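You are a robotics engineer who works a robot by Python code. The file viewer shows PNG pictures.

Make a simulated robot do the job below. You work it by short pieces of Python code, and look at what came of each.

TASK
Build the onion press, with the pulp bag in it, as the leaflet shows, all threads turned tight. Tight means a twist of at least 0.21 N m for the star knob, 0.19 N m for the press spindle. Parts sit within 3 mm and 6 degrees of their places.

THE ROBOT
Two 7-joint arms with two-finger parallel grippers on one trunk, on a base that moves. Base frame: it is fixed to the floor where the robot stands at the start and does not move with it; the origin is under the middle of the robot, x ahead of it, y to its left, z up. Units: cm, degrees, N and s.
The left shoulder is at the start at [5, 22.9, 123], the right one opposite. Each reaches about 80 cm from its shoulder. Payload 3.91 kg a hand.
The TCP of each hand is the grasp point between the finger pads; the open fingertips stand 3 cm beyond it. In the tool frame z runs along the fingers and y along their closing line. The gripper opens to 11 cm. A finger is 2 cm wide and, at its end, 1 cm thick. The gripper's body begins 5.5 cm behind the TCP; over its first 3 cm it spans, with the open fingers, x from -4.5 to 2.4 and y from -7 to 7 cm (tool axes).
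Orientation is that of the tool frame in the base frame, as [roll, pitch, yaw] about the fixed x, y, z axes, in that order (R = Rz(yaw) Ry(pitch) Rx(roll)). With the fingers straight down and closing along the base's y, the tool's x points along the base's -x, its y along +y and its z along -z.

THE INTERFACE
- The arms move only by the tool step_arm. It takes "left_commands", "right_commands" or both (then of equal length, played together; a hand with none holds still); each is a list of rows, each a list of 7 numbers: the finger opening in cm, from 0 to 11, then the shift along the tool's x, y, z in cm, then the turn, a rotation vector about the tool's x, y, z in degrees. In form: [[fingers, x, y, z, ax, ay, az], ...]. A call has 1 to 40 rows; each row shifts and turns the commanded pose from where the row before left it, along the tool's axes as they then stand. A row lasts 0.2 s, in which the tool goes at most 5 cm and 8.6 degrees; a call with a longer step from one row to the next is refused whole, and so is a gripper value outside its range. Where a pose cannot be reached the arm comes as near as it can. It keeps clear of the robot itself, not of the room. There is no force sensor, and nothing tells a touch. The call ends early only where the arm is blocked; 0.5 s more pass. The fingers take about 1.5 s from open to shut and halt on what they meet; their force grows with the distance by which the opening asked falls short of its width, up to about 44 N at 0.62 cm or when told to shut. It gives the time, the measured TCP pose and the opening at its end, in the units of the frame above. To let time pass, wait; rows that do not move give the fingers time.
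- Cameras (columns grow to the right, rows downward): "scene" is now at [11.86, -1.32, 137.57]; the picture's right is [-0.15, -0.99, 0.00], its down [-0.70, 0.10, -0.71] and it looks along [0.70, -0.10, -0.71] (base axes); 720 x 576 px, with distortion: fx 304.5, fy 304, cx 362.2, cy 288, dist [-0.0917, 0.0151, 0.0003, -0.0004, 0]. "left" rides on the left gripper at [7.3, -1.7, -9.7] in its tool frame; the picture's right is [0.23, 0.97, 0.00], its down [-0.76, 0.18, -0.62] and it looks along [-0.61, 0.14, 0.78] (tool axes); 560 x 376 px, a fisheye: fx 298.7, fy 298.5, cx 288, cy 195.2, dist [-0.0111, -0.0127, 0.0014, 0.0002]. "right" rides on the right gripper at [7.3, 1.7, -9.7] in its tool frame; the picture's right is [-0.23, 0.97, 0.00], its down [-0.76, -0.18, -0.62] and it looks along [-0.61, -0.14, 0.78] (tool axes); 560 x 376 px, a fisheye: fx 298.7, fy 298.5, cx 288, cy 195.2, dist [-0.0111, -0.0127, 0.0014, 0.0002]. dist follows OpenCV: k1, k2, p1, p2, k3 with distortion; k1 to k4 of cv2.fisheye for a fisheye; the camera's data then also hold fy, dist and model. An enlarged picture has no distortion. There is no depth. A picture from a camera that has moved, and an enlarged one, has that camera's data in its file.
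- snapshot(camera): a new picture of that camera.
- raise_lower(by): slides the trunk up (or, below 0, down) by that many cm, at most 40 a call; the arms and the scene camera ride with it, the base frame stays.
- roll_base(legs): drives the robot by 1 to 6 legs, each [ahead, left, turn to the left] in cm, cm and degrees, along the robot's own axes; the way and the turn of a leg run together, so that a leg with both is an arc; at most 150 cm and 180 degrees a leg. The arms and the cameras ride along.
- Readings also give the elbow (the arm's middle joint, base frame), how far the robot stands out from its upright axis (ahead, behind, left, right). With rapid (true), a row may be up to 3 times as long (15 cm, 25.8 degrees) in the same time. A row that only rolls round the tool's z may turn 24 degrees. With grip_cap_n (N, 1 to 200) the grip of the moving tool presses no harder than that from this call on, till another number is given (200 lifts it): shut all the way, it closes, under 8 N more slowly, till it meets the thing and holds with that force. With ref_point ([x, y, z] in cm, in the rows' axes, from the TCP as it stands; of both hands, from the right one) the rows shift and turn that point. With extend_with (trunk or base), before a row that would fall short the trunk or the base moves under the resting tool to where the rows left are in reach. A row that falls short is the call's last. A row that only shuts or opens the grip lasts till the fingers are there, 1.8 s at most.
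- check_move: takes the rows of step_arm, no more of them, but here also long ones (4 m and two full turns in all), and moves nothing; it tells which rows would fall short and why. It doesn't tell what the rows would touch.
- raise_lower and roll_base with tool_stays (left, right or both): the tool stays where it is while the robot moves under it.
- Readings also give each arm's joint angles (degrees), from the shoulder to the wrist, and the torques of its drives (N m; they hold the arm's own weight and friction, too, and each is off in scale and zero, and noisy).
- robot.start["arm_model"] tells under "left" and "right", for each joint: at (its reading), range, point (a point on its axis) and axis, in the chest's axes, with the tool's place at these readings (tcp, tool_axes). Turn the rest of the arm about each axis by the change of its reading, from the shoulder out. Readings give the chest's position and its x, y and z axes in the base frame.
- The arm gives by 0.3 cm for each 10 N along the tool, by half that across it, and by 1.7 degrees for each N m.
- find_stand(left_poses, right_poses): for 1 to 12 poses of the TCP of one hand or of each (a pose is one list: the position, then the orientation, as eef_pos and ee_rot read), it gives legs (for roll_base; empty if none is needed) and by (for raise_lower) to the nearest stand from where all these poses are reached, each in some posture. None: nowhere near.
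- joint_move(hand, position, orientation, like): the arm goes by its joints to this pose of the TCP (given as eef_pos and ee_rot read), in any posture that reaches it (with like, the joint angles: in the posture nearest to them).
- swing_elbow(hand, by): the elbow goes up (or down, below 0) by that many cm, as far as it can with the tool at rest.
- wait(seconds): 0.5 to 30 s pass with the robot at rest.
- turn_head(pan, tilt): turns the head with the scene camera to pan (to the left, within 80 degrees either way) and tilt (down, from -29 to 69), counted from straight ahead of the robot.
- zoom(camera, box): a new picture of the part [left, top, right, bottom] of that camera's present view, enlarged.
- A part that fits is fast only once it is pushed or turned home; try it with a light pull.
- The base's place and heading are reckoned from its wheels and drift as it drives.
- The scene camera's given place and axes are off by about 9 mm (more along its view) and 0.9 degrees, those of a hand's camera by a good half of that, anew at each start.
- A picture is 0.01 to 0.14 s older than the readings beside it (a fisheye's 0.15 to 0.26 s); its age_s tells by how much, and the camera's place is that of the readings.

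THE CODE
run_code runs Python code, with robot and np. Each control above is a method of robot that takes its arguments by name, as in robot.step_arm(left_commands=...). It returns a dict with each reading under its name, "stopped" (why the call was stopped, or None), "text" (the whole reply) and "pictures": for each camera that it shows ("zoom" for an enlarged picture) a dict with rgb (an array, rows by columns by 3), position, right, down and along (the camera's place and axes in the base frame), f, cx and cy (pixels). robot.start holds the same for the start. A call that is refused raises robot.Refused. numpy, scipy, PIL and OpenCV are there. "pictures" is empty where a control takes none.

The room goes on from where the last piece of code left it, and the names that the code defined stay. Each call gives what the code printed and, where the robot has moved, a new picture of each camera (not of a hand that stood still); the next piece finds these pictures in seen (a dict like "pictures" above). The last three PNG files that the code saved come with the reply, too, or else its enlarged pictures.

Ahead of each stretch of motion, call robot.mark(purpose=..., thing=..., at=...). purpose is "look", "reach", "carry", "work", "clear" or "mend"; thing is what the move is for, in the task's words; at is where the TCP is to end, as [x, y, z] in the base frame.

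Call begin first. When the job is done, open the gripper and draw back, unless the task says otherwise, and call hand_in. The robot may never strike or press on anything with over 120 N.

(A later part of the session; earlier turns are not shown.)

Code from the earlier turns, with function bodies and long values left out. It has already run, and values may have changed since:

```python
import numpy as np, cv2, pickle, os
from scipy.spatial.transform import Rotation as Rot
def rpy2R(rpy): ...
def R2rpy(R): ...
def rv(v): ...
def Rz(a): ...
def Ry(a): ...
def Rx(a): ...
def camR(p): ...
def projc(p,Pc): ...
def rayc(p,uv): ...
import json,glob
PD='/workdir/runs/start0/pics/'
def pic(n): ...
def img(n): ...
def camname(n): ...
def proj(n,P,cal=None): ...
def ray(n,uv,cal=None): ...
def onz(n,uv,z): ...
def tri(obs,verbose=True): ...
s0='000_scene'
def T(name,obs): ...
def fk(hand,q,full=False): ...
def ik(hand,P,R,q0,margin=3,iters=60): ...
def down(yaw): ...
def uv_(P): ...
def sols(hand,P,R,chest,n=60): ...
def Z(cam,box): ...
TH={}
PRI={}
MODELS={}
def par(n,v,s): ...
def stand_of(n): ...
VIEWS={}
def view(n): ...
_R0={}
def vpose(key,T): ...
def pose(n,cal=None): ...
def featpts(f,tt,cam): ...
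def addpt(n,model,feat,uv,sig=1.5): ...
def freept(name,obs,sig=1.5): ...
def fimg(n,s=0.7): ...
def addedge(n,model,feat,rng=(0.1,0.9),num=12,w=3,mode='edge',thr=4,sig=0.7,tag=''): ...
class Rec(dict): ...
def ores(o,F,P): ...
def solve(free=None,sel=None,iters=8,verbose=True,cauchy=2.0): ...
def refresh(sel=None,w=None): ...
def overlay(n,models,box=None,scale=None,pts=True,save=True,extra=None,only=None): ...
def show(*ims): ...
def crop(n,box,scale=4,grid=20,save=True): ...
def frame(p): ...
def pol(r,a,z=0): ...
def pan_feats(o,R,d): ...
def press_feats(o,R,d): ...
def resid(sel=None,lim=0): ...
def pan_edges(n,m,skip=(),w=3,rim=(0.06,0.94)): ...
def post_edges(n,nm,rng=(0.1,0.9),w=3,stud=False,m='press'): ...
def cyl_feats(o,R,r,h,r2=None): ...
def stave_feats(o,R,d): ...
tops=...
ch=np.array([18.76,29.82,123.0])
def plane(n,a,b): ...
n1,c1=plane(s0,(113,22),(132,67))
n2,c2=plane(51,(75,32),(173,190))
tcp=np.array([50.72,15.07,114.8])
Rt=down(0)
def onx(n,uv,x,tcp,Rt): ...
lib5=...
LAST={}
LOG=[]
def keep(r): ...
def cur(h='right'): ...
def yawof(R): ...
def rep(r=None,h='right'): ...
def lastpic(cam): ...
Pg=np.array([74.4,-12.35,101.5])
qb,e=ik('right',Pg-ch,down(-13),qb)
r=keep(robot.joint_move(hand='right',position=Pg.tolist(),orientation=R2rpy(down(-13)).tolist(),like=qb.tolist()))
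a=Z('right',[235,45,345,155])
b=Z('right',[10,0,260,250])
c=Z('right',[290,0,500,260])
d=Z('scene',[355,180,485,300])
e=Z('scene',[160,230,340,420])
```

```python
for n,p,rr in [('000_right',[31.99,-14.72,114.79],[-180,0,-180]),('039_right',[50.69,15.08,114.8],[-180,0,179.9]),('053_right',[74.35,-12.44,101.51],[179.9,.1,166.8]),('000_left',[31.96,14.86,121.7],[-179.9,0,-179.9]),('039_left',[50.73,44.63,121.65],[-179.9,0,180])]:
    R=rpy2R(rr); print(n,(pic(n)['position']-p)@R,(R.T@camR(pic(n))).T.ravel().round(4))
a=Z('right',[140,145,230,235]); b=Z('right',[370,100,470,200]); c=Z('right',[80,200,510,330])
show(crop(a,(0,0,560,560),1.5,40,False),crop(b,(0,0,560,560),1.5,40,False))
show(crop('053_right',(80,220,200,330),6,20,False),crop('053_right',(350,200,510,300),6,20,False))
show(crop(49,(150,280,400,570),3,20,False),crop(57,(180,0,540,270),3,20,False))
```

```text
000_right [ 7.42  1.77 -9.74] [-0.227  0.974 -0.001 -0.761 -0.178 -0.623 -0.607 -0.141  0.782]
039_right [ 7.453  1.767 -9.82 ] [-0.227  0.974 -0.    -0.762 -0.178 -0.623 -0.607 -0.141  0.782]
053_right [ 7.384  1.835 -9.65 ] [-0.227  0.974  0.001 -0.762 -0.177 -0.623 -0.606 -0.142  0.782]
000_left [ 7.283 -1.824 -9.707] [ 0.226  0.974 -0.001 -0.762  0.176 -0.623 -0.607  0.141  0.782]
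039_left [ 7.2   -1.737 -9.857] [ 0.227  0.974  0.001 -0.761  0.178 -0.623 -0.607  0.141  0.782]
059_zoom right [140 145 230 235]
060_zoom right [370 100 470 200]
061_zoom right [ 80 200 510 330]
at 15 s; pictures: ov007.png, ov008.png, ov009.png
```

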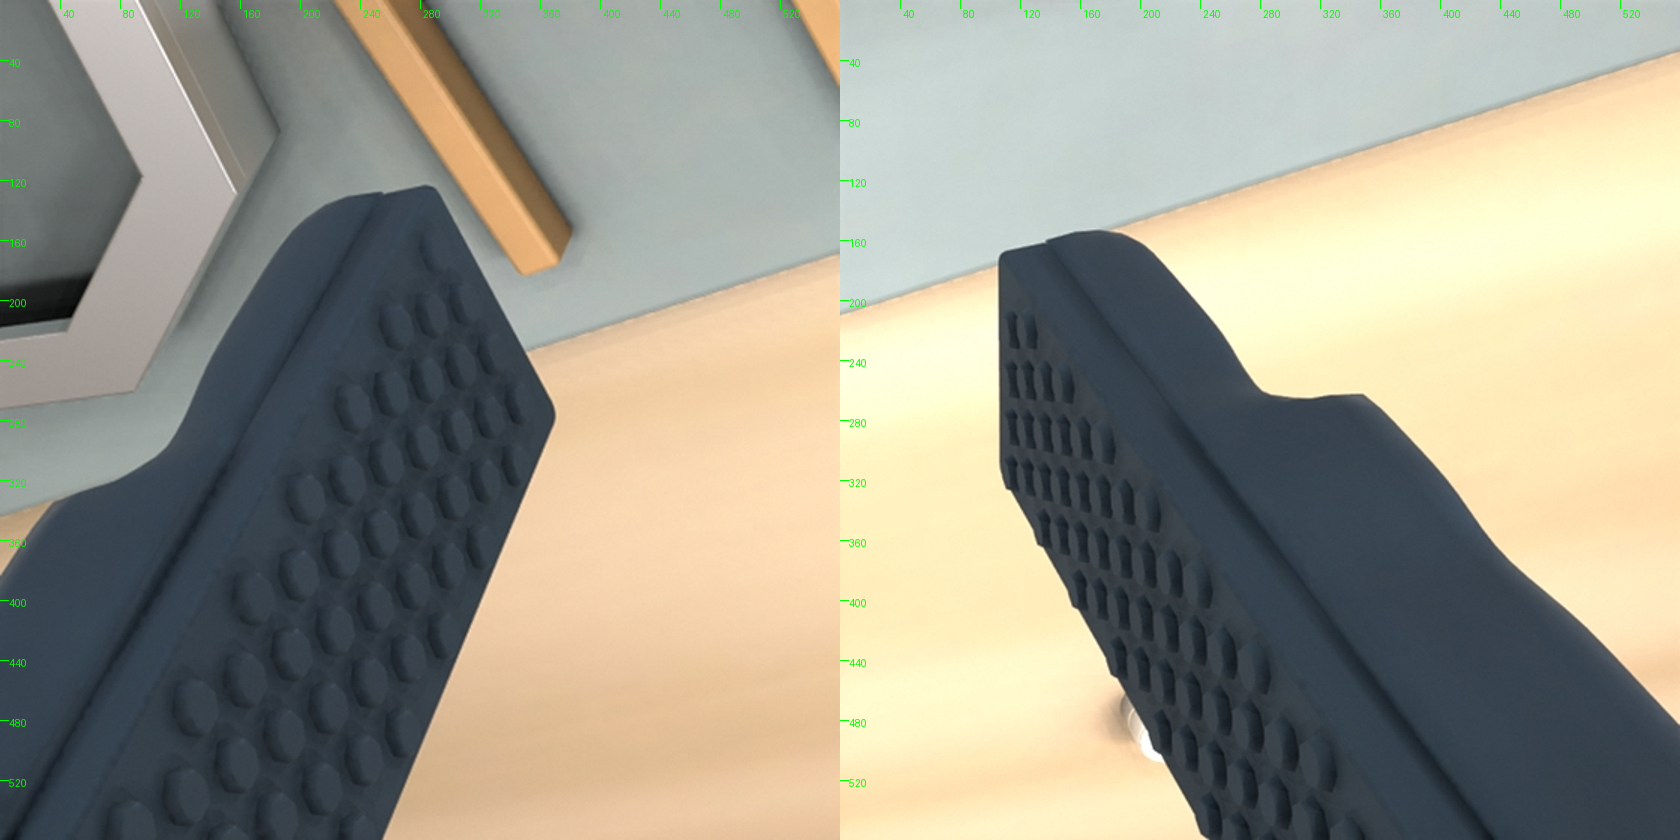

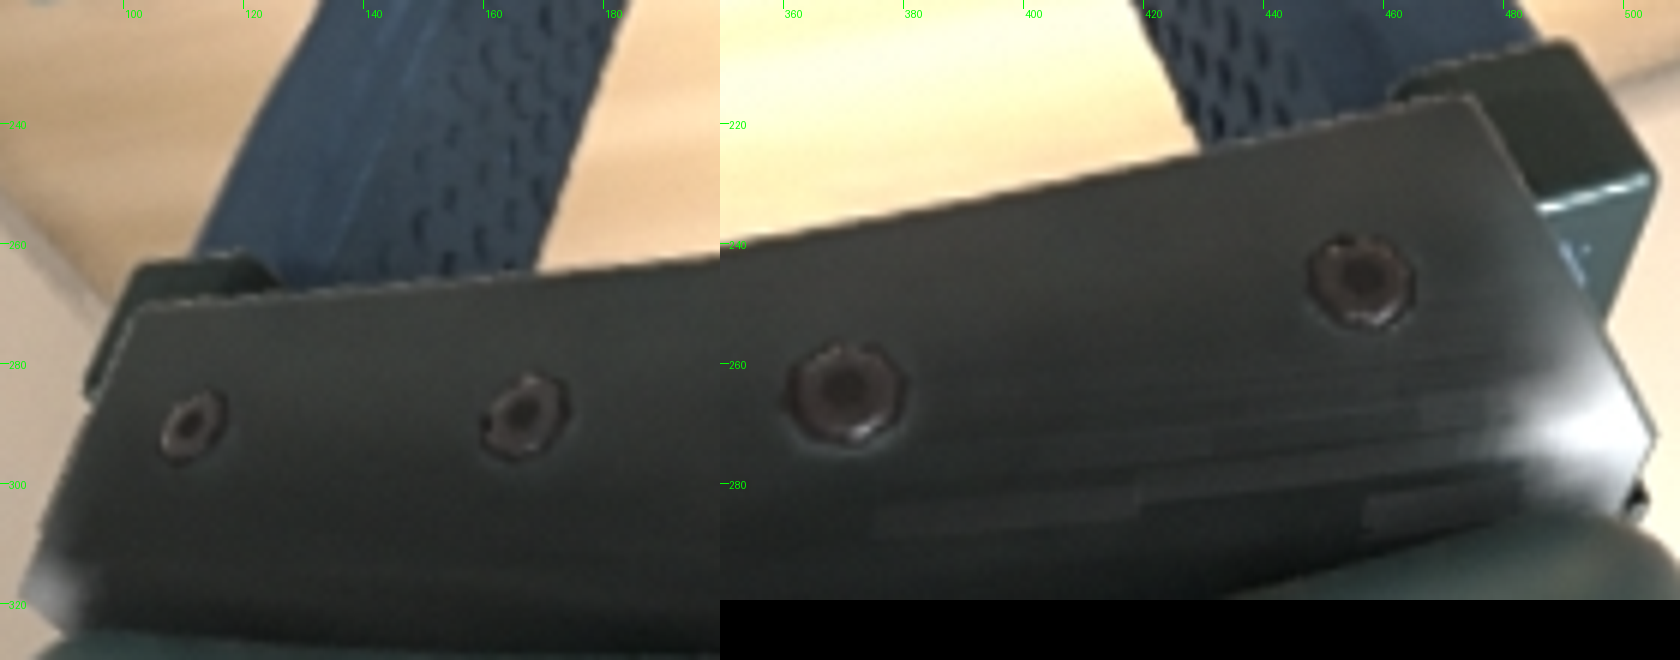

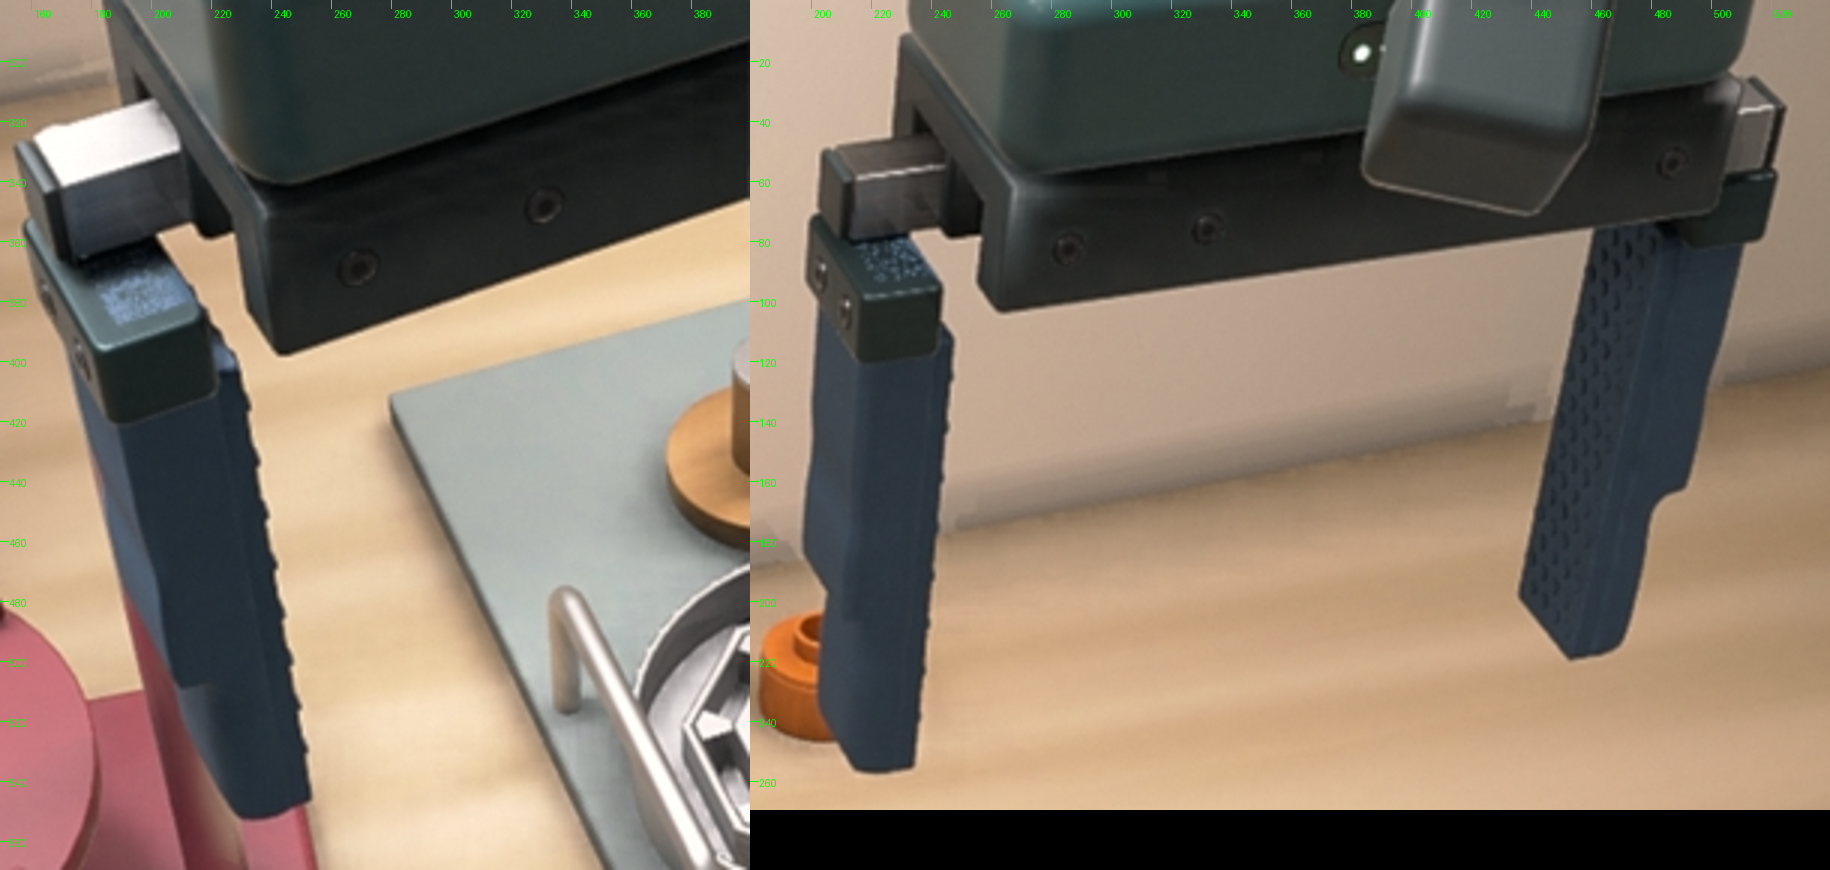

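```python
MOUNT={'right':(np.array([7.36,1.76,-9.72]),camR(dict(right=[-0.227,0.974,0],down=[-0.7617,-0.1778,-0.623],along=[-0.6067,-0.1413,0.782]))),
       'left':(np.array([7.3,-1.76,-9.72]),camR(dict(right=[0.227,0.974,0],down=[-0.7617,0.1778,-0.623],along=[-0.6067,0.1413,0.782])))}
def toolpose(key,T):
    c,p=VIEWS[key]
    if key not in _R0: _R0[key]=camR(p)
    e=T[key]; s=T['stand%d'%stand_of(p['name'])]; mt,mR=MOUNT[c]
    Rt=rv(e[3:])@_R0[key]@mR.T; t=p['position']+e[:3]-Rt@mt
    S=Rz(s[2]); c0=np.array([20.,30,0])
    return S@(t-c0)+c0+np.array([s[0],s[1],0]), S@Rt
par('fing',[0.06,1.0,3.0],[.04,.07,.08]); par('screw',[2.4,4.7,2.8,-6.5],[.2,1,1,1])
def grip_feats(o,R,T,gap):
    F={}; W=lambda v:o+R@np.array(v,float); b,wx,zt=T['fing']; xs,a,c,zs=T['screw']
    for s,nm in ((1,'p'),(-1,'m')):
        y=s*(gap/2+b)
        F['n'+nm]=('pt',W([wx,y,zt])); F['f'+nm]=('pt',W([-wx,y,zt])); F['a'+nm]=('pt',W([xs,s*a,zs])); F['b'+nm]=('pt',W([xs,s*c,zs]))
        F['tip'+nm]=('seg',W([wx,y,zt]),W([-wx,y,zt])); F['ne'+nm]=('seg',W([wx,y,zt]),W([wx,y,-3])); F['fe'+nm]=('seg',W([-wx,y,zt]),W([-wx,y,-3]))
    return F
def gmodel(n,gap):
    k=view(n); m='g_'+k; MODELS[m]=lambda T:grip_feats(*toolpose(k,T),T,gap); return m
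g=gmodel('053_right',11)
for f,uv in dict(am=(112,290.5),bm=(167,288.8),bp=(370.5,265),ap=(456.5,246.3)).items(): addpt('053_right',g,f,uv,0.6)
addpt(59,g,'nm',(290,122),3); addpt(59,g,'fm',(372,276),3); addpt(60,g,'np',(106,167),3); addpt(60,g,'fp',(107,318),4)
for f,uv in dict(ap=(286,82.5),bp=(332,76),am=(487,54),np=(234.5,255),nm=(453,219.5),fm=(435.5,199)).items(): addpt(57,g,f,uv,1)
g=gmodel('039_right',11)
for f,uv in dict(ap=(269,369),bp=(331,348),np=(253,546)).items(): addpt(49,g,f,uv,1)
addpt(43,g,'nm',(361,188),2); addpt(43,g,'fm',(308,128),2)
g=gmodel('000_right',11)
for f,uv in dict(ap=(249,176),bp=(336,167),nm=(501,348),fm=(472,303),np=(143,393)).items(): addpt(3,g,f,uv,2)
# new views
par('glass_d',[2.12,5.35,2.13],[.5,2,.5]); MODELS['glass0']=lambda T:cyl_feats(T['glass0'],np.eye(3),*T['glass_d'])
addpt(54,'glass0','tc',(266,329),4); addpt(57,'glass0','tc',(321,338),2)
addpt(56,'p_foll','p',(281,181),2); addpt(57,'p_foll','p',(127,424),2)
addpt(55,'p_holeL','p',(353,307),1.5); addpt(55,'p_holeR','p',(205,388),1.5); addpt(55,'p_nut','p',(267,352),1.5); addpt(55,'p_washF','p',(229,99),2); addpt(57,'p_holeL','p',(562,490),1.5)
post_edges(58,'L'); post_edges(58,'R'); addedge(58,'press','plat',(-0.2,0.2),20,4); addpt(58,'press','topL',(125,97),1.5); addpt(58,'press','topR',(484,40),1.5)
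solve(verbose=False)
addedge(54,'glass0','top',(0,0.97),32,5,'ridge',2); addedge(57,'glass0','top',(0,0.97),24,3,'ridge',2); addedge(54,'glass0','bot',(0.3,0.7),12,6,'edge',1.5)
TH['press_d'][[1,2]]=[2.27,2.5]
refresh(); solve(verbose=lambda k:k[0] in 'mfgp' and k[:2]!='p_' or k in('screw','stand0') or k[:4] in('v053','v039')); resid(lambda k:k[1][:2]=='g_' or k[0][:3]>'053')
show(overlay(58,['press'],box=(360,390,480,500),scale=6,save=False),overlay(41,['press'],box=(190,130,310,240),scale=6,save=False))
```

```text
n 1366 median |res| px 0.27
  m_scene [-0.466  0.178 -0.414  0.132  0.427  0.31 ] +- [0.06 0.07 0.09 0.06 0.07 0.06]
  m_left [ 0.067 -0.206 -0.106  0.359 -0.386  0.223] +- [0.09 0.11 0.1  0.1  0.1  0.09]
  m_right [ 0.105  0.119 -0.658  0.159 -0.259 -0.1  ] +- [0.02 0.05 0.07 0.07 0.07 0.06]
  stand0 [-0.391 -0.514 -0.143] +- [0.07 0.08 0.07]
  pan_d [ 4.279  3.109  5.877  0.52  -1.3    6.05   4.203  0.049] +- [0.02 0.01 0.01 0.01 1.   1.   0.01 0.01]
  pan0 [ 63.958   2.336  87.808 -96.995] +- [0.06 0.04 0.11 0.14]
  press_d [ 9.576  2.     2.2    0.387  6.769  6.809  0.7    6.33   0.51   8.781 19.998 22.849  0.738  0.3   12.554  6.976 10.977] +- [0.08 1.   1.   0.12 0.02 0.09 0.5  0.04 0.04 0.02 0.12 0.11 0.   0.2  0.06 0.17 0.05]
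  press [ 69.914  26.857  86.469 -13.523] +- [0.07 0.05 0.15 0.11]
  glass0 [ 74.21  -12.301  86.155] +- [0.06 0.05 0.14]
  glass_d [2.118 5.63  2.128] +- [0.02 0.09 0.01]
  v053_scene [-0.015  0.003  0.003  0.005  0.008 -0.006] +- [0.03 0.04 0.03 0.05 0.05 0.05]
  fing [0.076 0.964 3.013] +- [0.02 0.01 0.07]
  screw [ 2.31   4.591  2.523 -6.363] +- [0.03 0.02 0.02 0.08]
('053_right', 'g_v054_right', 'am') [-0.1  0.2]
('053_right', 'g_v054_right', 'bm') [0.2 0.2]
('053_right', 'g_v054_right', 'bp') [ 0.3 -0.2]
('053_right', 'g_v054_right', 'ap') [ 0.1 -0.1]
('059_zoom', 'g_v054_right', 'nm') [-2.5  0.7]
('059_zoom', 'g_v054_right', 'fm') [-1.9 -0.2]
('060_zoom', 'g_v054_right', 'np') [-0.1  1.7]
('060_zoom', 'g_v054_right', 'fp') [-0.1 -3.2]
('057_zoom', 'g_v054_right', 'ap') [-0.1  0.4]
('057_zoom', 'g_v054_right', 'bp') [0.1 0.3]
('057_zoom', 'g_v054_right', 'am') [-0.2  0.6]
('057_zoom', 'g_v054_right', 'np') [0.2 0.2]
('057_zoom', 'g_v054_right', 'nm') [-0.4  0.1]
('057_zoom', 'g_v054_right', 'fm') [-0.2 -1. ]
('049_zoom', 'g_v044_right', 'ap') [ 0.2 -0.5]
('049_zoom', 'g_v044_right', 'bp') [ 0.4 -0.1]
('049_zoom', 'g_v044_right', 'np') [ 1.  -0.1]
('043_zoom', 'g_v044_right', 'nm') [0.9 0.5]
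('043_zoom', 'g_v044_right', 'fm') [-0.2  0.4]
('003_zoom', 'g_v027_right', 'ap') [ 0.3 -0.5]
('003_zoom', 'g_v027_right', 'bp') [ 0.5 -0.5]
('003_zoom', 'g_v027_right', 'nm') [-0.5  0.9]
('003_zoom', 'g_v027_right', 'fm') [-1.3 -0.2]
('003_zoom', 'g_v027_right', 'np') [0.4 0.4]
('054_zoom', 'glass0', 'tc') [1.  1.3]
('057_zoom', 'glass0', 'tc') [-0.2 -0.6]
('056_zoom', 'p_foll', 'p') [0.5 0.5]
('057_zoom', 'p_foll', 'p') [-0.5  0.1]
('055_zoom', 'p_holeL', 'p') [ 0.3 -0.5]
('055_zoom', 'p_holeR', 'p') [-0.4  0.1]
('055_zoom', 'p_nut', 'p') [-0.8 -0.3]
('055_zoom', 'p_washF', 'p') [-0.5 -0.2]
('057_zoom', 'p_holeL', 'p') [0.1 0.1]
('058_zoom', 'press', 'postLa') (12, np.float64(-0.03), np.float64(0.49))
('058_zoom', 'press', 'postLb') (11, np.float64(0.2), np.float64(0.27))
('058_zoom', 'press', 'postRa') (12, np.float64(-0.24), np.float64(0.32))
('058_zoom', 'press', 'postRb') (12, np.float64(-0.01), np.float64(0.19))
('058_zoom', 'press', 'plat') (20, np.float64(0.03), np.float64(0.84))
('058_zoom', 'press', 'topL') [-0.8 -0.7]
('058_zoom', 'press', 'topR') [-0.3  0. ]
('054_zoom', 'glass0', 'top') (24, np.float64(0.52), np.float64(2.5))
('057_zoom', 'glass0', 'top') (23, np.float64(-0.35), np.float64(0.61))
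('054_zoom', 'glass0', 'bot') (2, np.float64(-0.04), np.float64(0.46))
at 15 s; pictures: ov010.png
```

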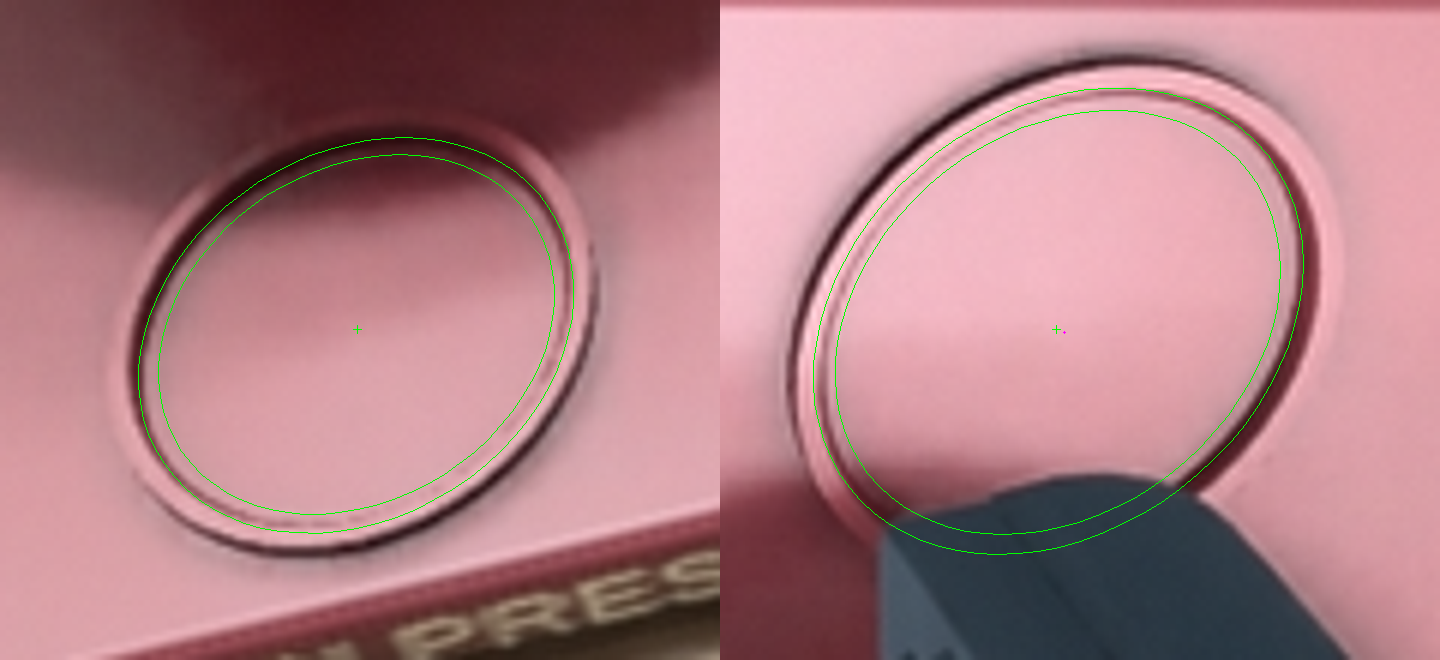

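```python
lib6=r'''
CMD={}
def st2R(s): return rv([s[4],s[5],0])@down(s[3])
def build(s0,wps,v=4.2,acc=1.3,vend=0.5):
    # wps: dicts with p, yaw, tilt, gap, b (blend radius), v (cm a row on the way there)
    S=[np.array(s0,float)]; V=[]; Bl=[]
    for w in wps:
        s=S[-1].copy()
        if 'p' in w: s[:3]=w['p']
        if 'd' in w: s[:3]+=w['d']
        if 'yaw' in w: s[3]=w['yaw']
        if 'tilt' in w: s[4:6]=w['tilt']
        if 'gap' in w: s[6]=w['gap']
        S.append(s); V.append(w.get('v',v)); Bl.append(w.get('b',4))
    L=lambda a,b:max(np.linalg.norm(a[:3]-b[:3]),np.linalg.norm(a[3:6]-b[3:6])*v/8.0,abs(a[6]-b[6])*0.3,1e-6)
    pts=[S[0]]; vv=[V[0]]; a=S[0]
    for i in range(1,len(S)):
        if i<len(S)-1:
            l1,l2=L(S[i-1],S[i]),L(S[i],S[i+1]); b1=min(Bl[i-1],l1*(0.5 if i>1 else 0.9)); b2=min(Bl[i-1],l2*(0.5 if i<len(S)-2 else 0.9))
            e=S[i]+(S[i-1]-S[i])*b1/l1; f=S[i]+(S[i+1]-S[i])*b2/l2
        else: e=S[i]
        n=max(2,int(L(a,e)/0.1))
        for t in np.linspace(0,1,n+1)[1:]: pts.append(a+(e-a)*t); vv.append(V[i-1])
        if i<len(S)-1:
            for t in np.linspace(0,1,41)[1:]: pts.append((1-t)**2*e+2*t*(1-t)*S[i]+t*t*f); vv.append(min(V[i-1] if t<.5 else V[i],max(1.0,1.0*min(b1,b2))))
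            a=f
    pts=np.array(pts); vv=np.array(vv); ds=np.array([L(pts[i],pts[i+1]) for i in range(len(pts)-1)])
    vv[0]=min(vv[0],vend); vv[-1]=min(vv[-1],vend)
    for i in range(1,len(vv)): vv[i]=min(vv[i],np.sqrt(vv[i-1]**2+2*acc*ds[i-1]))
    for i in range(len(vv)-2,-1,-1): vv[i]=min(vv[i],np.sqrt(vv[i+1]**2+2*acc*ds[i]))
    tt=np.r_[0,np.cumsum(ds/((vv[1:]+vv[:-1])/2))]; n=max(1,int(np.ceil(tt[-1])))
    ts=np.linspace(0,tt[-1],n+1)[1:]
    return np.stack([np.interp(ts,tt,pts[:,k]) for k in range(7)],1)
def torows(s0,SS):
    rows=[]; a=np.array(s0)
    for s in SS:
        Ra=st2R(a); rows.append([float(np.clip(s[6],0,11)),*((s[:3]-a[:3])@Ra).tolist(),*Rot.from_matrix(Ra.T@st2R(s)).as_rotvec(degrees=True).tolist()]); a=s
    return rows
OBST={}
def line(a,b,r,step=0.4):
    a,b=np.array(a,float),np.array(b,float); n=max(2,int(np.linalg.norm(b-a)/step)+1); return np.c_[np.linspace(a,b,n),np.full(n,r)]
def boxes(gap,held=None):
    g=gap/2; Bx={'body':([-4.5,-max(5.9,g+1.6),-12],[2.5,max(5.9,g+1.6),-5.5]),'cam':([5.3,-0.6,-14],[11,4.2,-8.4]),'wrist':([-4.5,-4.5,-24],[7,4.5,-12]),
      'tip+':([-1,g,0.8],[1,g+1.0,3]),'tip-':([-1,-g-1.0,0.8],[1,-g,3]),'fing+':([-1.2,g,-5.5],[1.2,g+1.6,0.8]),'fing-':([-1.2,-g-1.6,-5.5],[1.2,-g,0.8])}
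    if held is not None: Bx['held']=held
    return Bx
def clearance(s0,SS,held=None,skip=(),gap=None,top=3):
    A=np.vstack([s0,SS]); A=np.stack([np.interp(np.arange(0,len(A)-0.99,0.25),np.arange(len(A)),A[:,k]) for k in range(7)],1); out={}
    for i,s in enumerate(A):
        R=st2R(s)
        for on,O in OBST.items():
            if on in skip: continue
            P=(O[:,:3]-s[:3])@R
            for bn,(lo,hi) in boxes(gap if gap is not None else s[6],held).items():
                if (on,bn) in skip: continue
                d=(np.linalg.norm(np.maximum(np.maximum(np.array(lo)-P,P-np.array(hi)),0),axis=1)-O[:,3]).min()
                if (on,bn) not in out or d<out[(on,bn)][0]: out[(on,bn)]=(round(float(d),2),i/4)
    L=sorted(out.items(),key=lambda a:a[1][0])[:top]; print('rows',len(SS),'clearance',L); return L[0][1][0] if L else 99
def play(SS,h='right',quiet=False,**kw):
    SS=np.atleast_2d(SS)
    for i in range(0,len(SS),40):
        part=SS[i:i+40]; r=keep(robot.step_arm(**{h+'_commands':torows(CMD[h],part)},**kw))
        if r['stopped']:
            print('STOPPED',r['stopped']); rep(r,h); p,R=cur(h); y=yawof(R); y+=360*np.round((part[-1][3]-y)/360)
            CMD[h]=np.r_[p,y,Rot.from_matrix(R@down(y).T).as_rotvec(degrees=True)[:2],part[-1][6]]; raise RuntimeError('stopped: '+r['text'][-400:])
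        CMD[h]=part[-1].copy()
    if not quiet: rep(r,h)
    return r
def go(wps,h='right',held=None,skip=(),hgap=None,minc=0.3,dry=False,v=4.2,check=True,**kw):
    SS=build(CMD[h],wps,v=v)
    if check:
        c=clearance(CMD[h],SS,held,skip,hgap)
        if c<minc and not dry: raise RuntimeError('clearance too small')
    if dry: return SS
    return play(SS,h,**kw)
def grip(gap,cap=None,h='right',n=1):
    s=CMD[h].copy(); s[6]=gap
    return play([s]*n,h,**({'grip_cap_n':cap} if cap else {}))
def truest(n):
    p,R=toolpose(view(n),TH); y=yawof(R); c=CMD[VIEWS[view(n)][0]]; y+=360*np.round((c[3]-y)/360)
    return np.r_[p,y,Rot.from_matrix(R@down(y).T).as_rotvec(degrees=True)[:2]]
def readst(h='right'):
    p,R=cur(h); y=yawof(R); y+=360*np.round((CMD[h][3]-y)/360)
    return np.r_[p,y,Rot.from_matrix(R@down(y).T).as_rotvec(degrees=True)[:2]]
def PW(v): o,R=frame(TH['press']); return o+R@np.array(v,float)
def setobst():
    d=TH['press_d']
    for s,nm in((1,'L'),(-1,'R')): OBST['post'+nm]=np.vstack([line(PW([0,s*d[9],0]),PW([0,s*d[9],d[10]-0.7]),0.75),line(PW([0,s*d[9],d[10]-0.7]),PW([0,s*d[9],d[11]-0.3]),0.32)])
    OBST['plat']=np.array([[*PW(pol(r,a,d[5]-0.3)),0.35] for r in (6.45,4.5,2.5) for a in range(0,360,6)])
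def stave_obst(s):
    o,R=frame(TH['s'+s] if isinstance(s,str) else s); return np.vstack([line(o+R@[0,y,-0.4],o+R@[0,y,-7],0.45) for y in(-0.8,0,0.8)])
'''
open('/workdir/lib6.py','w').write(lib6); exec(lib6)
PRI['press_d'][0][[1,2]]=[2.3,2.5]; TH['press_d'][[1,2]]=[2.3,2.5]
CMD['right']=np.r_[Pg,-13,0,0,11]; CMD['left']=np.r_[50.72,44.62,121.67,0,0,0,11]
print('true',truest('053_right'),'read',readst(),'cmd',CMD['right'])
h1=tri([(43,(12,253)),(44,(478,388))]); h2=tri([(43,(118,468)),(44,(432,135))])
print('bag',tri([(43,(542,170)),(57,(410,486)),(19,(516,317)),(2,(453,213))]),'foll',TH['p_foll'],[ (s,TH['s'+s][:3]) for s in tops])
setobst(); OBST['handle']=line(h1,h2,0.7)
for s in tops: OBST['s'+s]=stave_obst(s)
OBST['foll']=line(TH['p_foll']-[0,0,1],TH['p_foll']-[0,0,3],1.3); OBST['bag']=np.array([[64.0,-10.5,88.4,3.4]])
robot.mark(purpose='reach',thing='glass',at=[74.2,-12.3,91.4])
off=CMD['right'][:3]-truest('053_right')[:3]
G=TH['glass0'][:2]
go([dict(p=np.r_[G,96.5]+off,gap=7),dict(p=np.r_[G,91.4]+off,gap=6,v=2.5)])
grip(0,cap=15)
```

```text
true [ 74.327 -12.372 101.471 -13.238   0.029  -0.058] read [ 74.35  -12.44  101.51  -13.2     0.075  -0.12 ] cmd [ 74.4  -12.35 101.5  -13.     0.     0.    11.  ]
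[69.406  8.062 90.649] miss [0.03, 0.03]
[59.911  9.205 90.447] miss [0.06, 0.06]
[ 64.407 -10.784  90.069] miss [0.01, 0.14, 0.13, 0.1]
bag [ 64.407 -10.784  90.069] foll [74.258 -0.861 90.7  ] [('F0', array([49.209,  5.15 , 94.528])), ('F1', array([48.692,  0.468, 94.52 ])), ('F2', array([48.136, -4.161, 94.573])), ('F3', array([47.609, -8.805, 94.596])), ('B0', array([55.158,  4.473, 94.436])), ('B1', array([54.609, -0.202, 94.475])), ('B2', array([54.052, -4.846, 94.53 ])), ('B3', array([53.535, -9.487, 94.548]))]
rows 6 clearance [(('foll', 'fing+'), (5.43, 6.0)), (('foll', 'tip+'), (5.81, 4.25)), (('bag', 'tip-'), (6.33, 6.0))]
t 17.3 pos [ 74.44 -12.09  94.49] yaw -13.00 zaxis [ 0.035  0.051 -0.998] gap 5.95 q [79.0, 49.8, -90.3, 57.6, -88.4, 76.8, -159.9] tq [-11.4, -5.06, -7.76, 1.9, -0.8, -1.41, 0.21] chest z 123.01 
t 21.2 pos [ 74.22 -12.31  91.4 ] yaw -12.90 zaxis [-0. -0. -1.] gap 0.0 q [77.2, 47.9, -92.3, 56.6, -90.8, 75.5, -158.2] tq [14.43, 1.61, 5.62, 0.54, 0.0, -0.01, -0.07] chest z 123.08
at 21 s; pictures: scene, right
```

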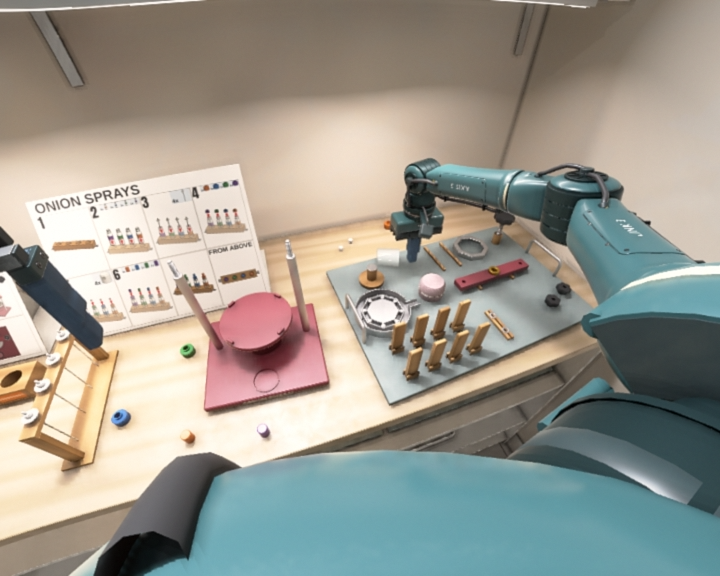

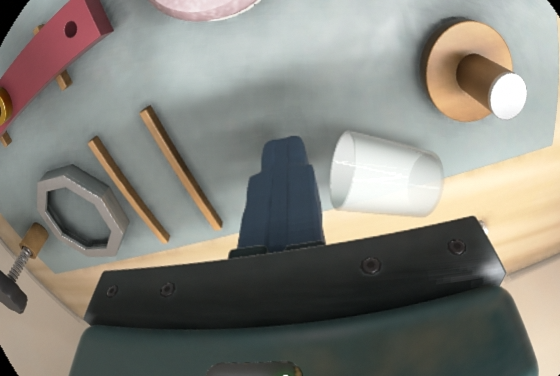

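```python
s0_=np.r_[Pg,-13,0,0,11]
SS=build(s0_,[dict(p=np.r_[G,96.5]+off,gap=7),dict(p=np.r_[G,91.4]+off,gap=6,v=2.5)])
print(SS); print(np.array(torows(s0_,SS)))
def wrench(q,dt,h='right'):
    p,R,pts,axs=fk(h,q,True); J=np.vstack([np.cross(axs,(p-pts)/100).T,axs.T])
    w,res,_,_=np.linalg.lstsq(J.T,-np.array(dt),rcond=None); return w,J.T@w+np.array(dt)
a,b=LOG[-2],LOG[-1]
print(wrench(a['right_joint angles'],np.array(a['right_joint torques'])-b['right_joint torques']))
print(a); print(b)
Z('scene',[350,205,470,305]); Z('right',[250,80,470,250])
```

```text
[[ 74.379 -12.337 100.593 -13.      0.      0.     10.271]
 [ 74.34  -12.314  98.733 -13.      0.      0.      8.896]
 [ 74.304 -12.292  96.319 -13.      0.      0.      7.505]
 [ 74.287 -12.282  94.176 -13.      0.      0.      6.642]
 [ 74.283 -12.28   92.335 -13.      0.      0.      6.178]
 [ 74.283 -12.28   91.429 -13.      0.      0.      6.   ]]
[[10.271  0.024  0.008  0.907  0.     0.     0.   ]
 [ 8.896  0.043  0.014  1.86   0.     0.     0.   ]
 [ 7.505  0.039  0.013  2.414  0.     0.    -0.   ]
 [ 6.642  0.019  0.006  2.143  0.     0.     0.   ]
 [ 6.178  0.004  0.001  1.841  0.     0.     0.   ]
 [ 6.     0.     0.     0.907  0.     0.     0.   ]]
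(array([-6.424, -7.321, 55.354,  1.588,  0.536,  0.357]), array([ 0.063, -0.   , -0.124, -0.   ,  0.075, -0.042, -0.001]))
{'stopped': None, 'time': 17.3, 'left_eef_pos': [50.24, 44.79, 121.82], 'left_ee_rot': [-179.8, 0.3, 179.9], 'left_finger_gap': 10.98, 'left_joint angles': [108.4, 43.9, -73.5, 121.8, -62.2, 106.6, -95.9], 'left_joint torques': [10.43, -1.11, 4.17, -2.7, 0.09, 0.04, 0.0], 'left_elbow': [45.97, 73.16, 131.13], 'right_eef_pos': [74.44, -12.09, 94.49], 'right_ee_rot': [176.7, 1.3, 167.0], 'right_finger_gap': 5.95, 'right_joint angles': [79.0, 49.8, -90.3, 57.6, -88.4, 76.8, -159.9], 'right_joint torques': [-11.4, -5.06, -7.76, 1.9, -0.8, -1.41, 0.21], 'right_elbow': [45.17, -15.21, 119.02], "right joints allow a turn about the tool's z of": [330.0, -10.0], 'trunk travel left (down, up)': [-45.0, 5.3], 'robot x, y, heading': [18.76, 29.82, -0.4], 'stands out': [60.2, 29.5, 49.8, 50.9], 'chest position': [18.22, 30.19, 123.01], 'chest axes': [[1.0, -0.0023, 0.0061], [0.0023, 1.0, -0.0025], [-0.0061, 0.0026, 1.0]], 'head pan, tilt': [-28.0, 45.9]}
{'stopped': None, 'time': 21.2, 'left_eef_pos': [50.77, 44.65, 121.69], 'left_ee_rot': [-179.9, 0.0, 179.8], 'left_finger_gap': 10.98, 'left_joint angles': [108.6, 43.8, -73.4, 121.6, -62.1, 106.7, -95.9], 'left_joint torques': [9.84, -0.48, 4.11, -2.31, 0.05, -0.04, 0.0], 'left_elbow': [46.43, 72.7, 131.22], 'right_eef_pos': [74.22, -12.31, 91.4], 'right_ee_rot': [-180.0, 0.0, 167.1], 'right_finger_gap': 0.0, 'right_joint angles': [77.2, 47.9, -92.3, 56.6, -90.8, 75.5, -158.2], 'right_joint torques': [14.43, 1.61, 5.62, 0.54, 0.0, -0.01, -0.07], 'right_elbow': [45.65, -14.88, 117.77], "right joints allow a turn about the tool's z of": [330.0, -10.0], 'trunk travel left (down, up)': [-45.0, 5.3], 'robot x, y, heading':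 [18.76, 29.82, -0.4], 'stands out': [60.4, 29.5, 49.5, 50.5], 'chest position': [18.73, 29.9, 123.08], 'chest axes': [[1.0, -0.0023, 0.0], [0.0023, 1.0, 0.0], [0.0, 0.0, 1.0]], 'head pan, tilt': [-28.0, 45.9]}
065_zoom scene [350 205 470 305]
066_zoom right [250  80 470 250]
at 21 s; pictures: 065_zoom.png, 066_zoom.png
```

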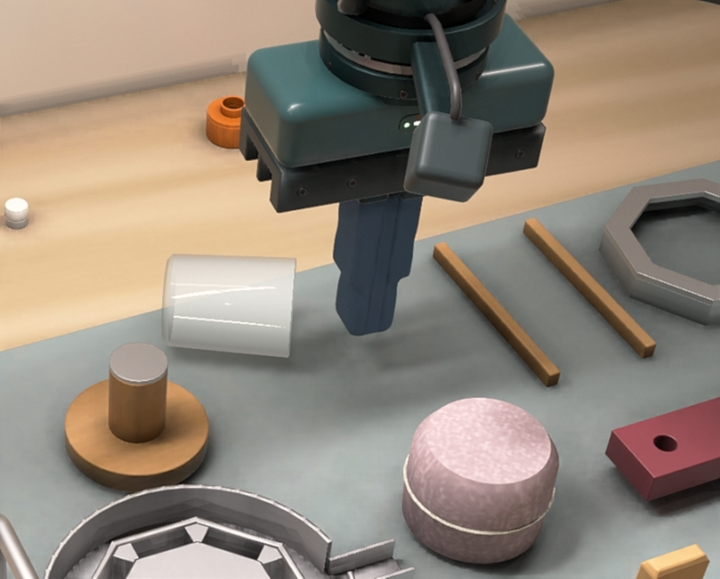

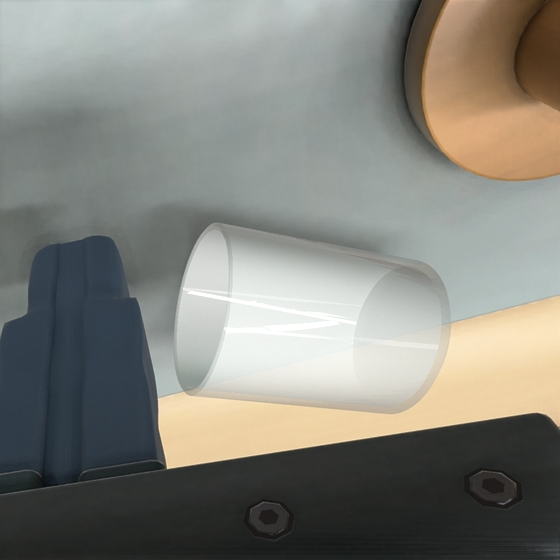

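```python
print(sorted(os.listdir(PD))[-20:])
r=robot.snapshot(camera='scene'); print(r.keys(), r.get('time'))
Z('right',[320,110,460,240]); Z('scene',[362,232,422,280])
```

```text
['057_zoom.json', '057_zoom.png', '058_zoom.json', '058_zoom.png', '059_zoom.json', '059_zoom.png', '060_zoom.json', '060_zoom.png', '061_zoom.json', '061_zoom.png', '064_left.json', '064_left.png', '064_right.json', '064_right.png', '064_scene.json', '064_scene.png', '065_zoom.json', '065_zoom.png', '066_zoom.json', '066_zoom.png']
dict_keys(['stopped', 'text', 'taken', 'pictures']) None
068_zoom right [320 110 460 240]
069_zoom scene [362 232 422 280]
at 21 s; pictures: 068_zoom.png, 069_zoom.png
```

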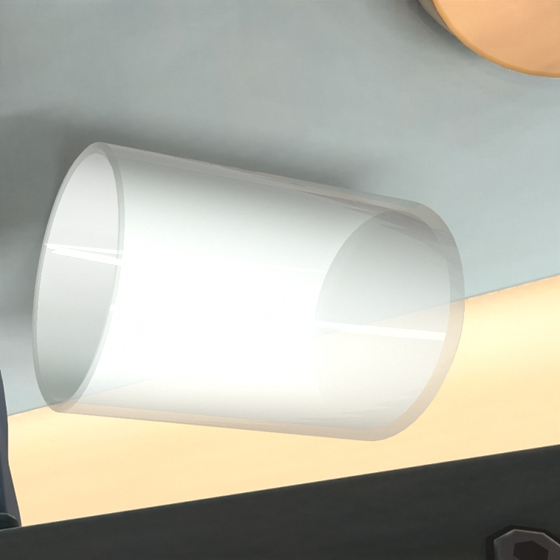

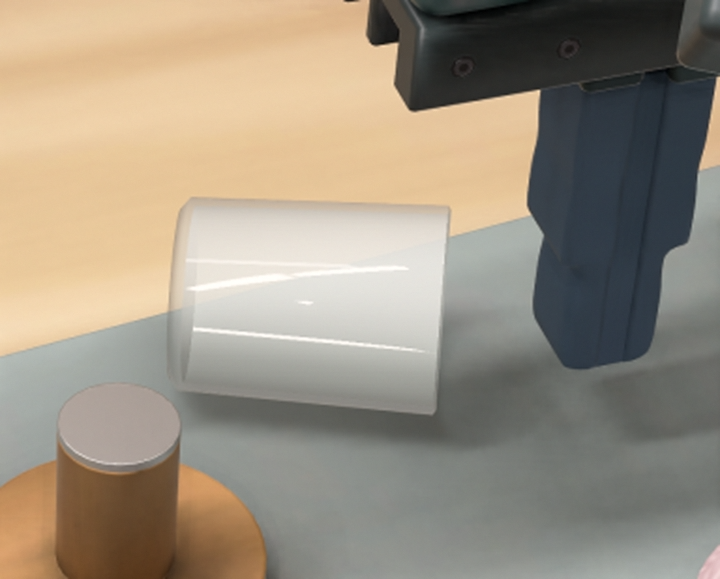

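```python
par('gl_d',[2.1,5.5,2.2],[.2,.3,.2])
def glR(p): return Rz(p[3])@Ry(90+p[4])
a=tri([(68,(78,277)),(69,(445,310))]); b=tri([(68,(392,320)),(69,(182,295))]); print(np.degrees(np.arctan2(*(a-b)[[1,0]])),np.linalg.norm(a-b))
par('glass1',[*b,np.degrees(np.arctan2(*(a-b)[[1,0]])),0],[1,1,1,10,2])
MODELS['glass1']=lambda T:cyl_feats(T['glass1'][:3],glR(T['glass1']),*T['gl_d'])
addpt(68,'glass1','tc',(78,277),3); addpt(69,'glass1','tc',(445,310),3); addpt(68,'glass1','bc',(392,320),6); addpt(69,'glass1','bc',(182,295),5)
g=gmodel(68,0)
for f,uv in dict(ap=(462,68),bp=(568,48)).items(): addpt(69,g,f,uv,1.5)
addpt(69,'p_foll','p',(118,424),2); addpt(65,'p_holeL','p',(665,443),1.5); addpt('064_right','p_foll','p',(508,95),1); addpt('064_right','p_holeL','p',(70.5,29.5),1)
for it in range(2):
    for n in (68,69):
        for s in ('sa','sb'): addedge(n,'glass1',s,(0.15,0.9),10,12 if it==0 else 4,'edge',2)
    solve(verbose=lambda k:k[:2] in('gl','m_') and it==1)
print(truest(68),CMD['right'])
show(overlay(68,['glass1'],save=False,scale=1.2),overlay(69,['glass1',g],save=False,scale=1.2))
```

```text
[ 76.392 -10.006  88.45 ] miss [0.08, 0.08]
[79.631 -5.547 88.277] miss [0.08, 0.08]
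-125.98916377332054 5.513626712126614
n 1425 median |res| px 0.26
n 1426 median |res| px 0.26
  m_scene [-0.467  0.183 -0.417  0.16   0.433  0.317] +- [0.05 0.07 0.09 0.05 0.06 0.06]
  m_left [ 0.071 -0.189 -0.11   0.345 -0.397  0.229] +- [0.09 0.11 0.1  0.1  0.1  0.09]
  m_right [ 0.108  0.109 -0.662  0.123 -0.272 -0.082] +- [0.02 0.05 0.07 0.07 0.06 0.06]
  glass0 [ 74.237 -12.322  86.177] +- [0.05 0.04 0.13]
  glass_d [2.117 5.628 2.129] +- [0.02 0.09 0.01]
  gl_d [2.042 5.5   2.199] +- [0.01 0.09 0.01]
  glass1 [  79.773   -5.581   88.173 -125.921   -1.234] +- [0.08 0.08 0.1  0.45 0.54]
[ 74.281 -12.281  91.436 -12.927  -0.094   0.144] [ 74.283 -12.28   91.429 -13.      0.      0.      0.   ]
at 21 s; pictures: ov011.png
```

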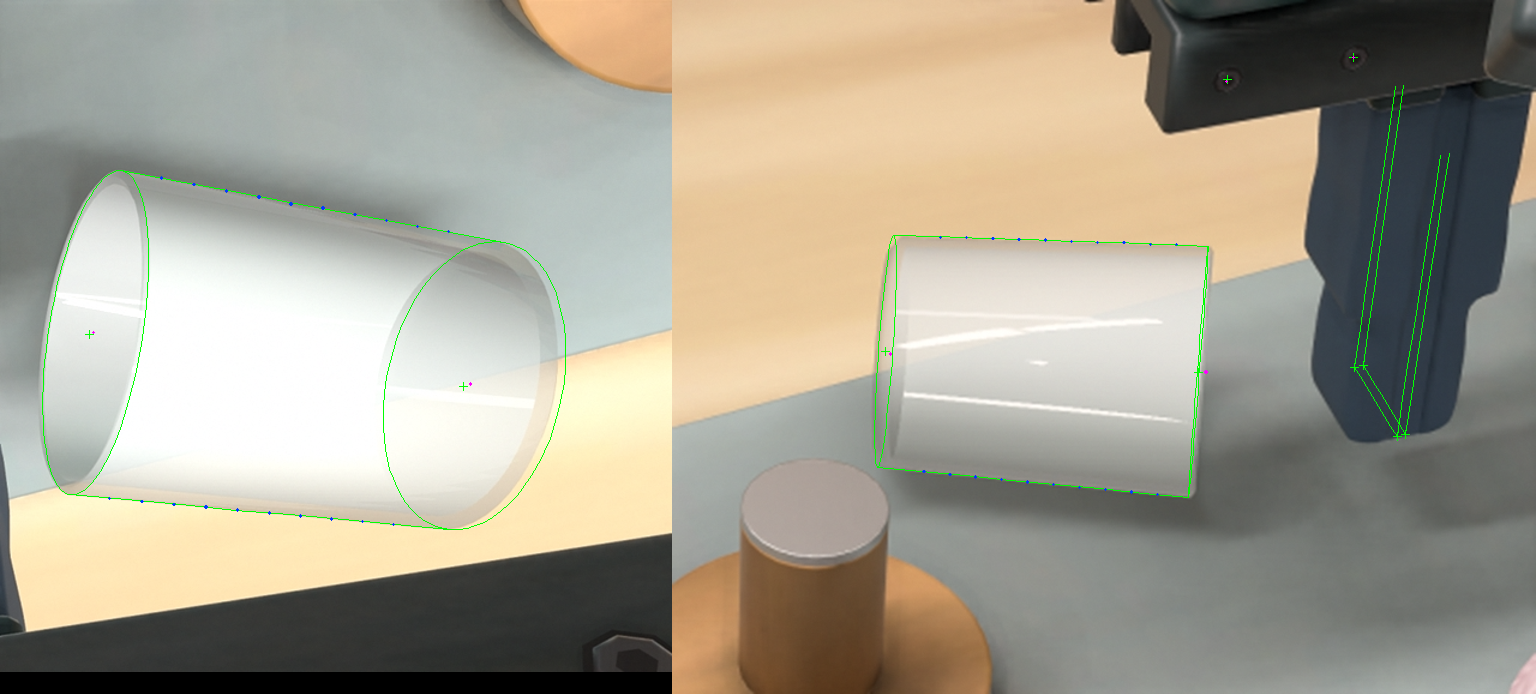

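```python
def go(wps,h='right',held=None,skip=(),hgap=None,minc=0.3,dry=False,v=4.2,check=True,tol=0.35,rs=1.0,**kw):
    for k in range(6):
        SS=build(CMD[h],wps,v=v) if k==0 else np.stack([np.interp(np.linspace(0,len(S0)-1,len(SS)+2)[1:],np.arange(len(S0)),S0[:,j]) for j in range(7)],1)
        if k==0: S0=np.vstack([CMD[h],SS])
        rows=np.array(torows(CMD[h],SS))
        if np.linalg.norm(rows[:,4:],axis=1).max()<8.5 and np.linalg.norm(rows[:,1:4],axis=1).max()<4.95: break
    if check:
        c=clearance(CMD[h],SS,held,skip,hgap)
        if c<minc and not dry: raise RuntimeError('clearance too small')
    if dry: return SS
    r=play(SS,h,**kw); e=readst(h)[:3]-CMD[h][:3]
    if np.linalg.norm(e)>tol: raise RuntimeError('ended off target by %s'%e)
    return r
def tiltv(az,ang): return ang*np.array([np.sin(np.radians(az)),-np.cos(np.radians(az))])   # fingers lean towards azimuth az
def chk(SS,h='right'):
    r=robot.check_move(**{h+'_commands':torows(CMD[h],SS[:40])}); print(r['text'][:900])
g1=TH['glass1']; a_=glR(g1)[:,2]; Cx=g1[:3]+3.3*a_
az=g1[3]+180; tl=tiltv(az,45); Rp=st2R([0,0,0,g1[3],*tl]); print(Rp.T,a_@Rp)
Tp=Cx-1.8*Rp[:,2]; Tpre=Tp-6*Rp[:,2]; print(Tp,Tpre)
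OBST['bag']=np.array([[*(np.array([64.4,-10.8,z])+pol(r,a)),0.3] for z,r in((89.8,2.4),(89,2.9),(88,3.0)) for a in range(0,360,10)])
OBST['folld']=np.array([[*(np.r_[TH['p_foll'][:2],87.2]+pol(2.75,a)),0.3] for a in range(0,360,10)])
OBST['glass']=np.array([[*(g1[:3]+a_*s+glR(g1)@pol(2.0,a)),0.2] for s in np.linspace(0.2,5.3,8) for a in range(0,360,20)])
wps=[dict(d=[-0.3,-0.5,6],b=2.5),dict(p=Tpre+[0,0,3.5],yaw=-100,tilt=tl*0.75,gap=7,b=2),dict(p=Tpre,yaw=g1[3],tilt=tl)]
SS=go(wps,dry=True); chk(SS)
print(ik('right',Tp-ch,Rp,[77,48,-92,57,-90,75,-45]))
clearance(SS[-1],build(SS[-1],[dict(p=Tp)]),top=6)
```

```text
[[ 0.415  0.573  0.707]
 [ 0.81  -0.587  0.   ]
 [ 0.415  0.573 -0.707]] [-0.692  0.    -0.722]
[77.091 -9.284 89.517] [ 74.602 -12.719  93.76 ]
rows 22 clearance [(('glass', 'fing+'), (1.29, 0.0)), (('glass', 'tip+'), (1.88, 0.0)), (('glass', 'fing-'), (2.76, 0.0))]
every row is in reach
(array([ 56.773,  53.199, -70.546,  51.993, -53.679,  54.214, -79.449]), np.float64(0.0002436709122741008))
rows 4 clearance [(('folld', 'tip-'), (0.88, 4.0)), (('bag', 'body'), (1.2, 4.0)), (('glass', 'tip+'), (1.33, 2.5)), (('glass', 'tip-'), (1.33, 2.5)), (('glass', 'fing+'), (1.33, 3.25)), (('glass', 'fing-'), (1.33, 3.25))]
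at 21 s; pictures: scene
```

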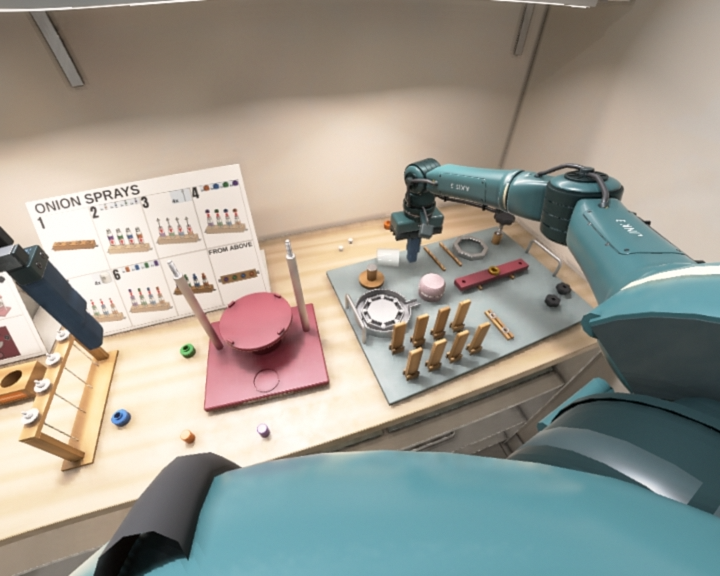

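```python
robot.mark(purpose='mend',thing='glass',at=Tp.round(1).tolist())
wps=[dict(d=[-0.8,-1.2,6],b=2.5,v=2),dict(p=Tpre+[0,0,3.5],yaw=-100,tilt=tl*0.75,gap=7,b=2),dict(p=Tpre,yaw=g1[3],tilt=tl,v=2)]
r=go(wps); print(list(r['pictures']),CMD['right'],readst())
a=Z('right',[200,20,390,210]); b=Z('scene',[355,215,455,295])
g=gmodel(a,7)
show(overlay(a,['glass1',g,'p_foll'],save=False,scale=1.3),overlay(b,['glass1',g,'p_foll'],save=False,scale=1.2))
```

```text
rows 25 clearance [(('glass', 'fing+'), (1.29, 0.0)), (('glass', 'tip+'), (1.88, 0.0)), (('glass', 'fing-'), (2.76, 0.0))]
t 26.6 pos [ 74.61 -12.72  93.76] yaw -125.90 zaxis [ 0.414  0.572 -0.708] gap 7.0 q [63.2, 62.4, -78.1, 59.3, -48.3, 55.8, -78.8] tq [11.46, 4.28, 6.6, 1.4, 0.56, -0.23, -0.08] chest z 122.79 
[] [  74.602  -12.719   93.76  -125.921   36.442  -26.4      7.   ] [  74.61   -12.72    93.76  -125.9     36.371  -26.328]
073_zoom right [200  20 390 210]
074_zoom scene [355 215 455 295]
at 27 s; pictures: scene, right, ov012.png
```

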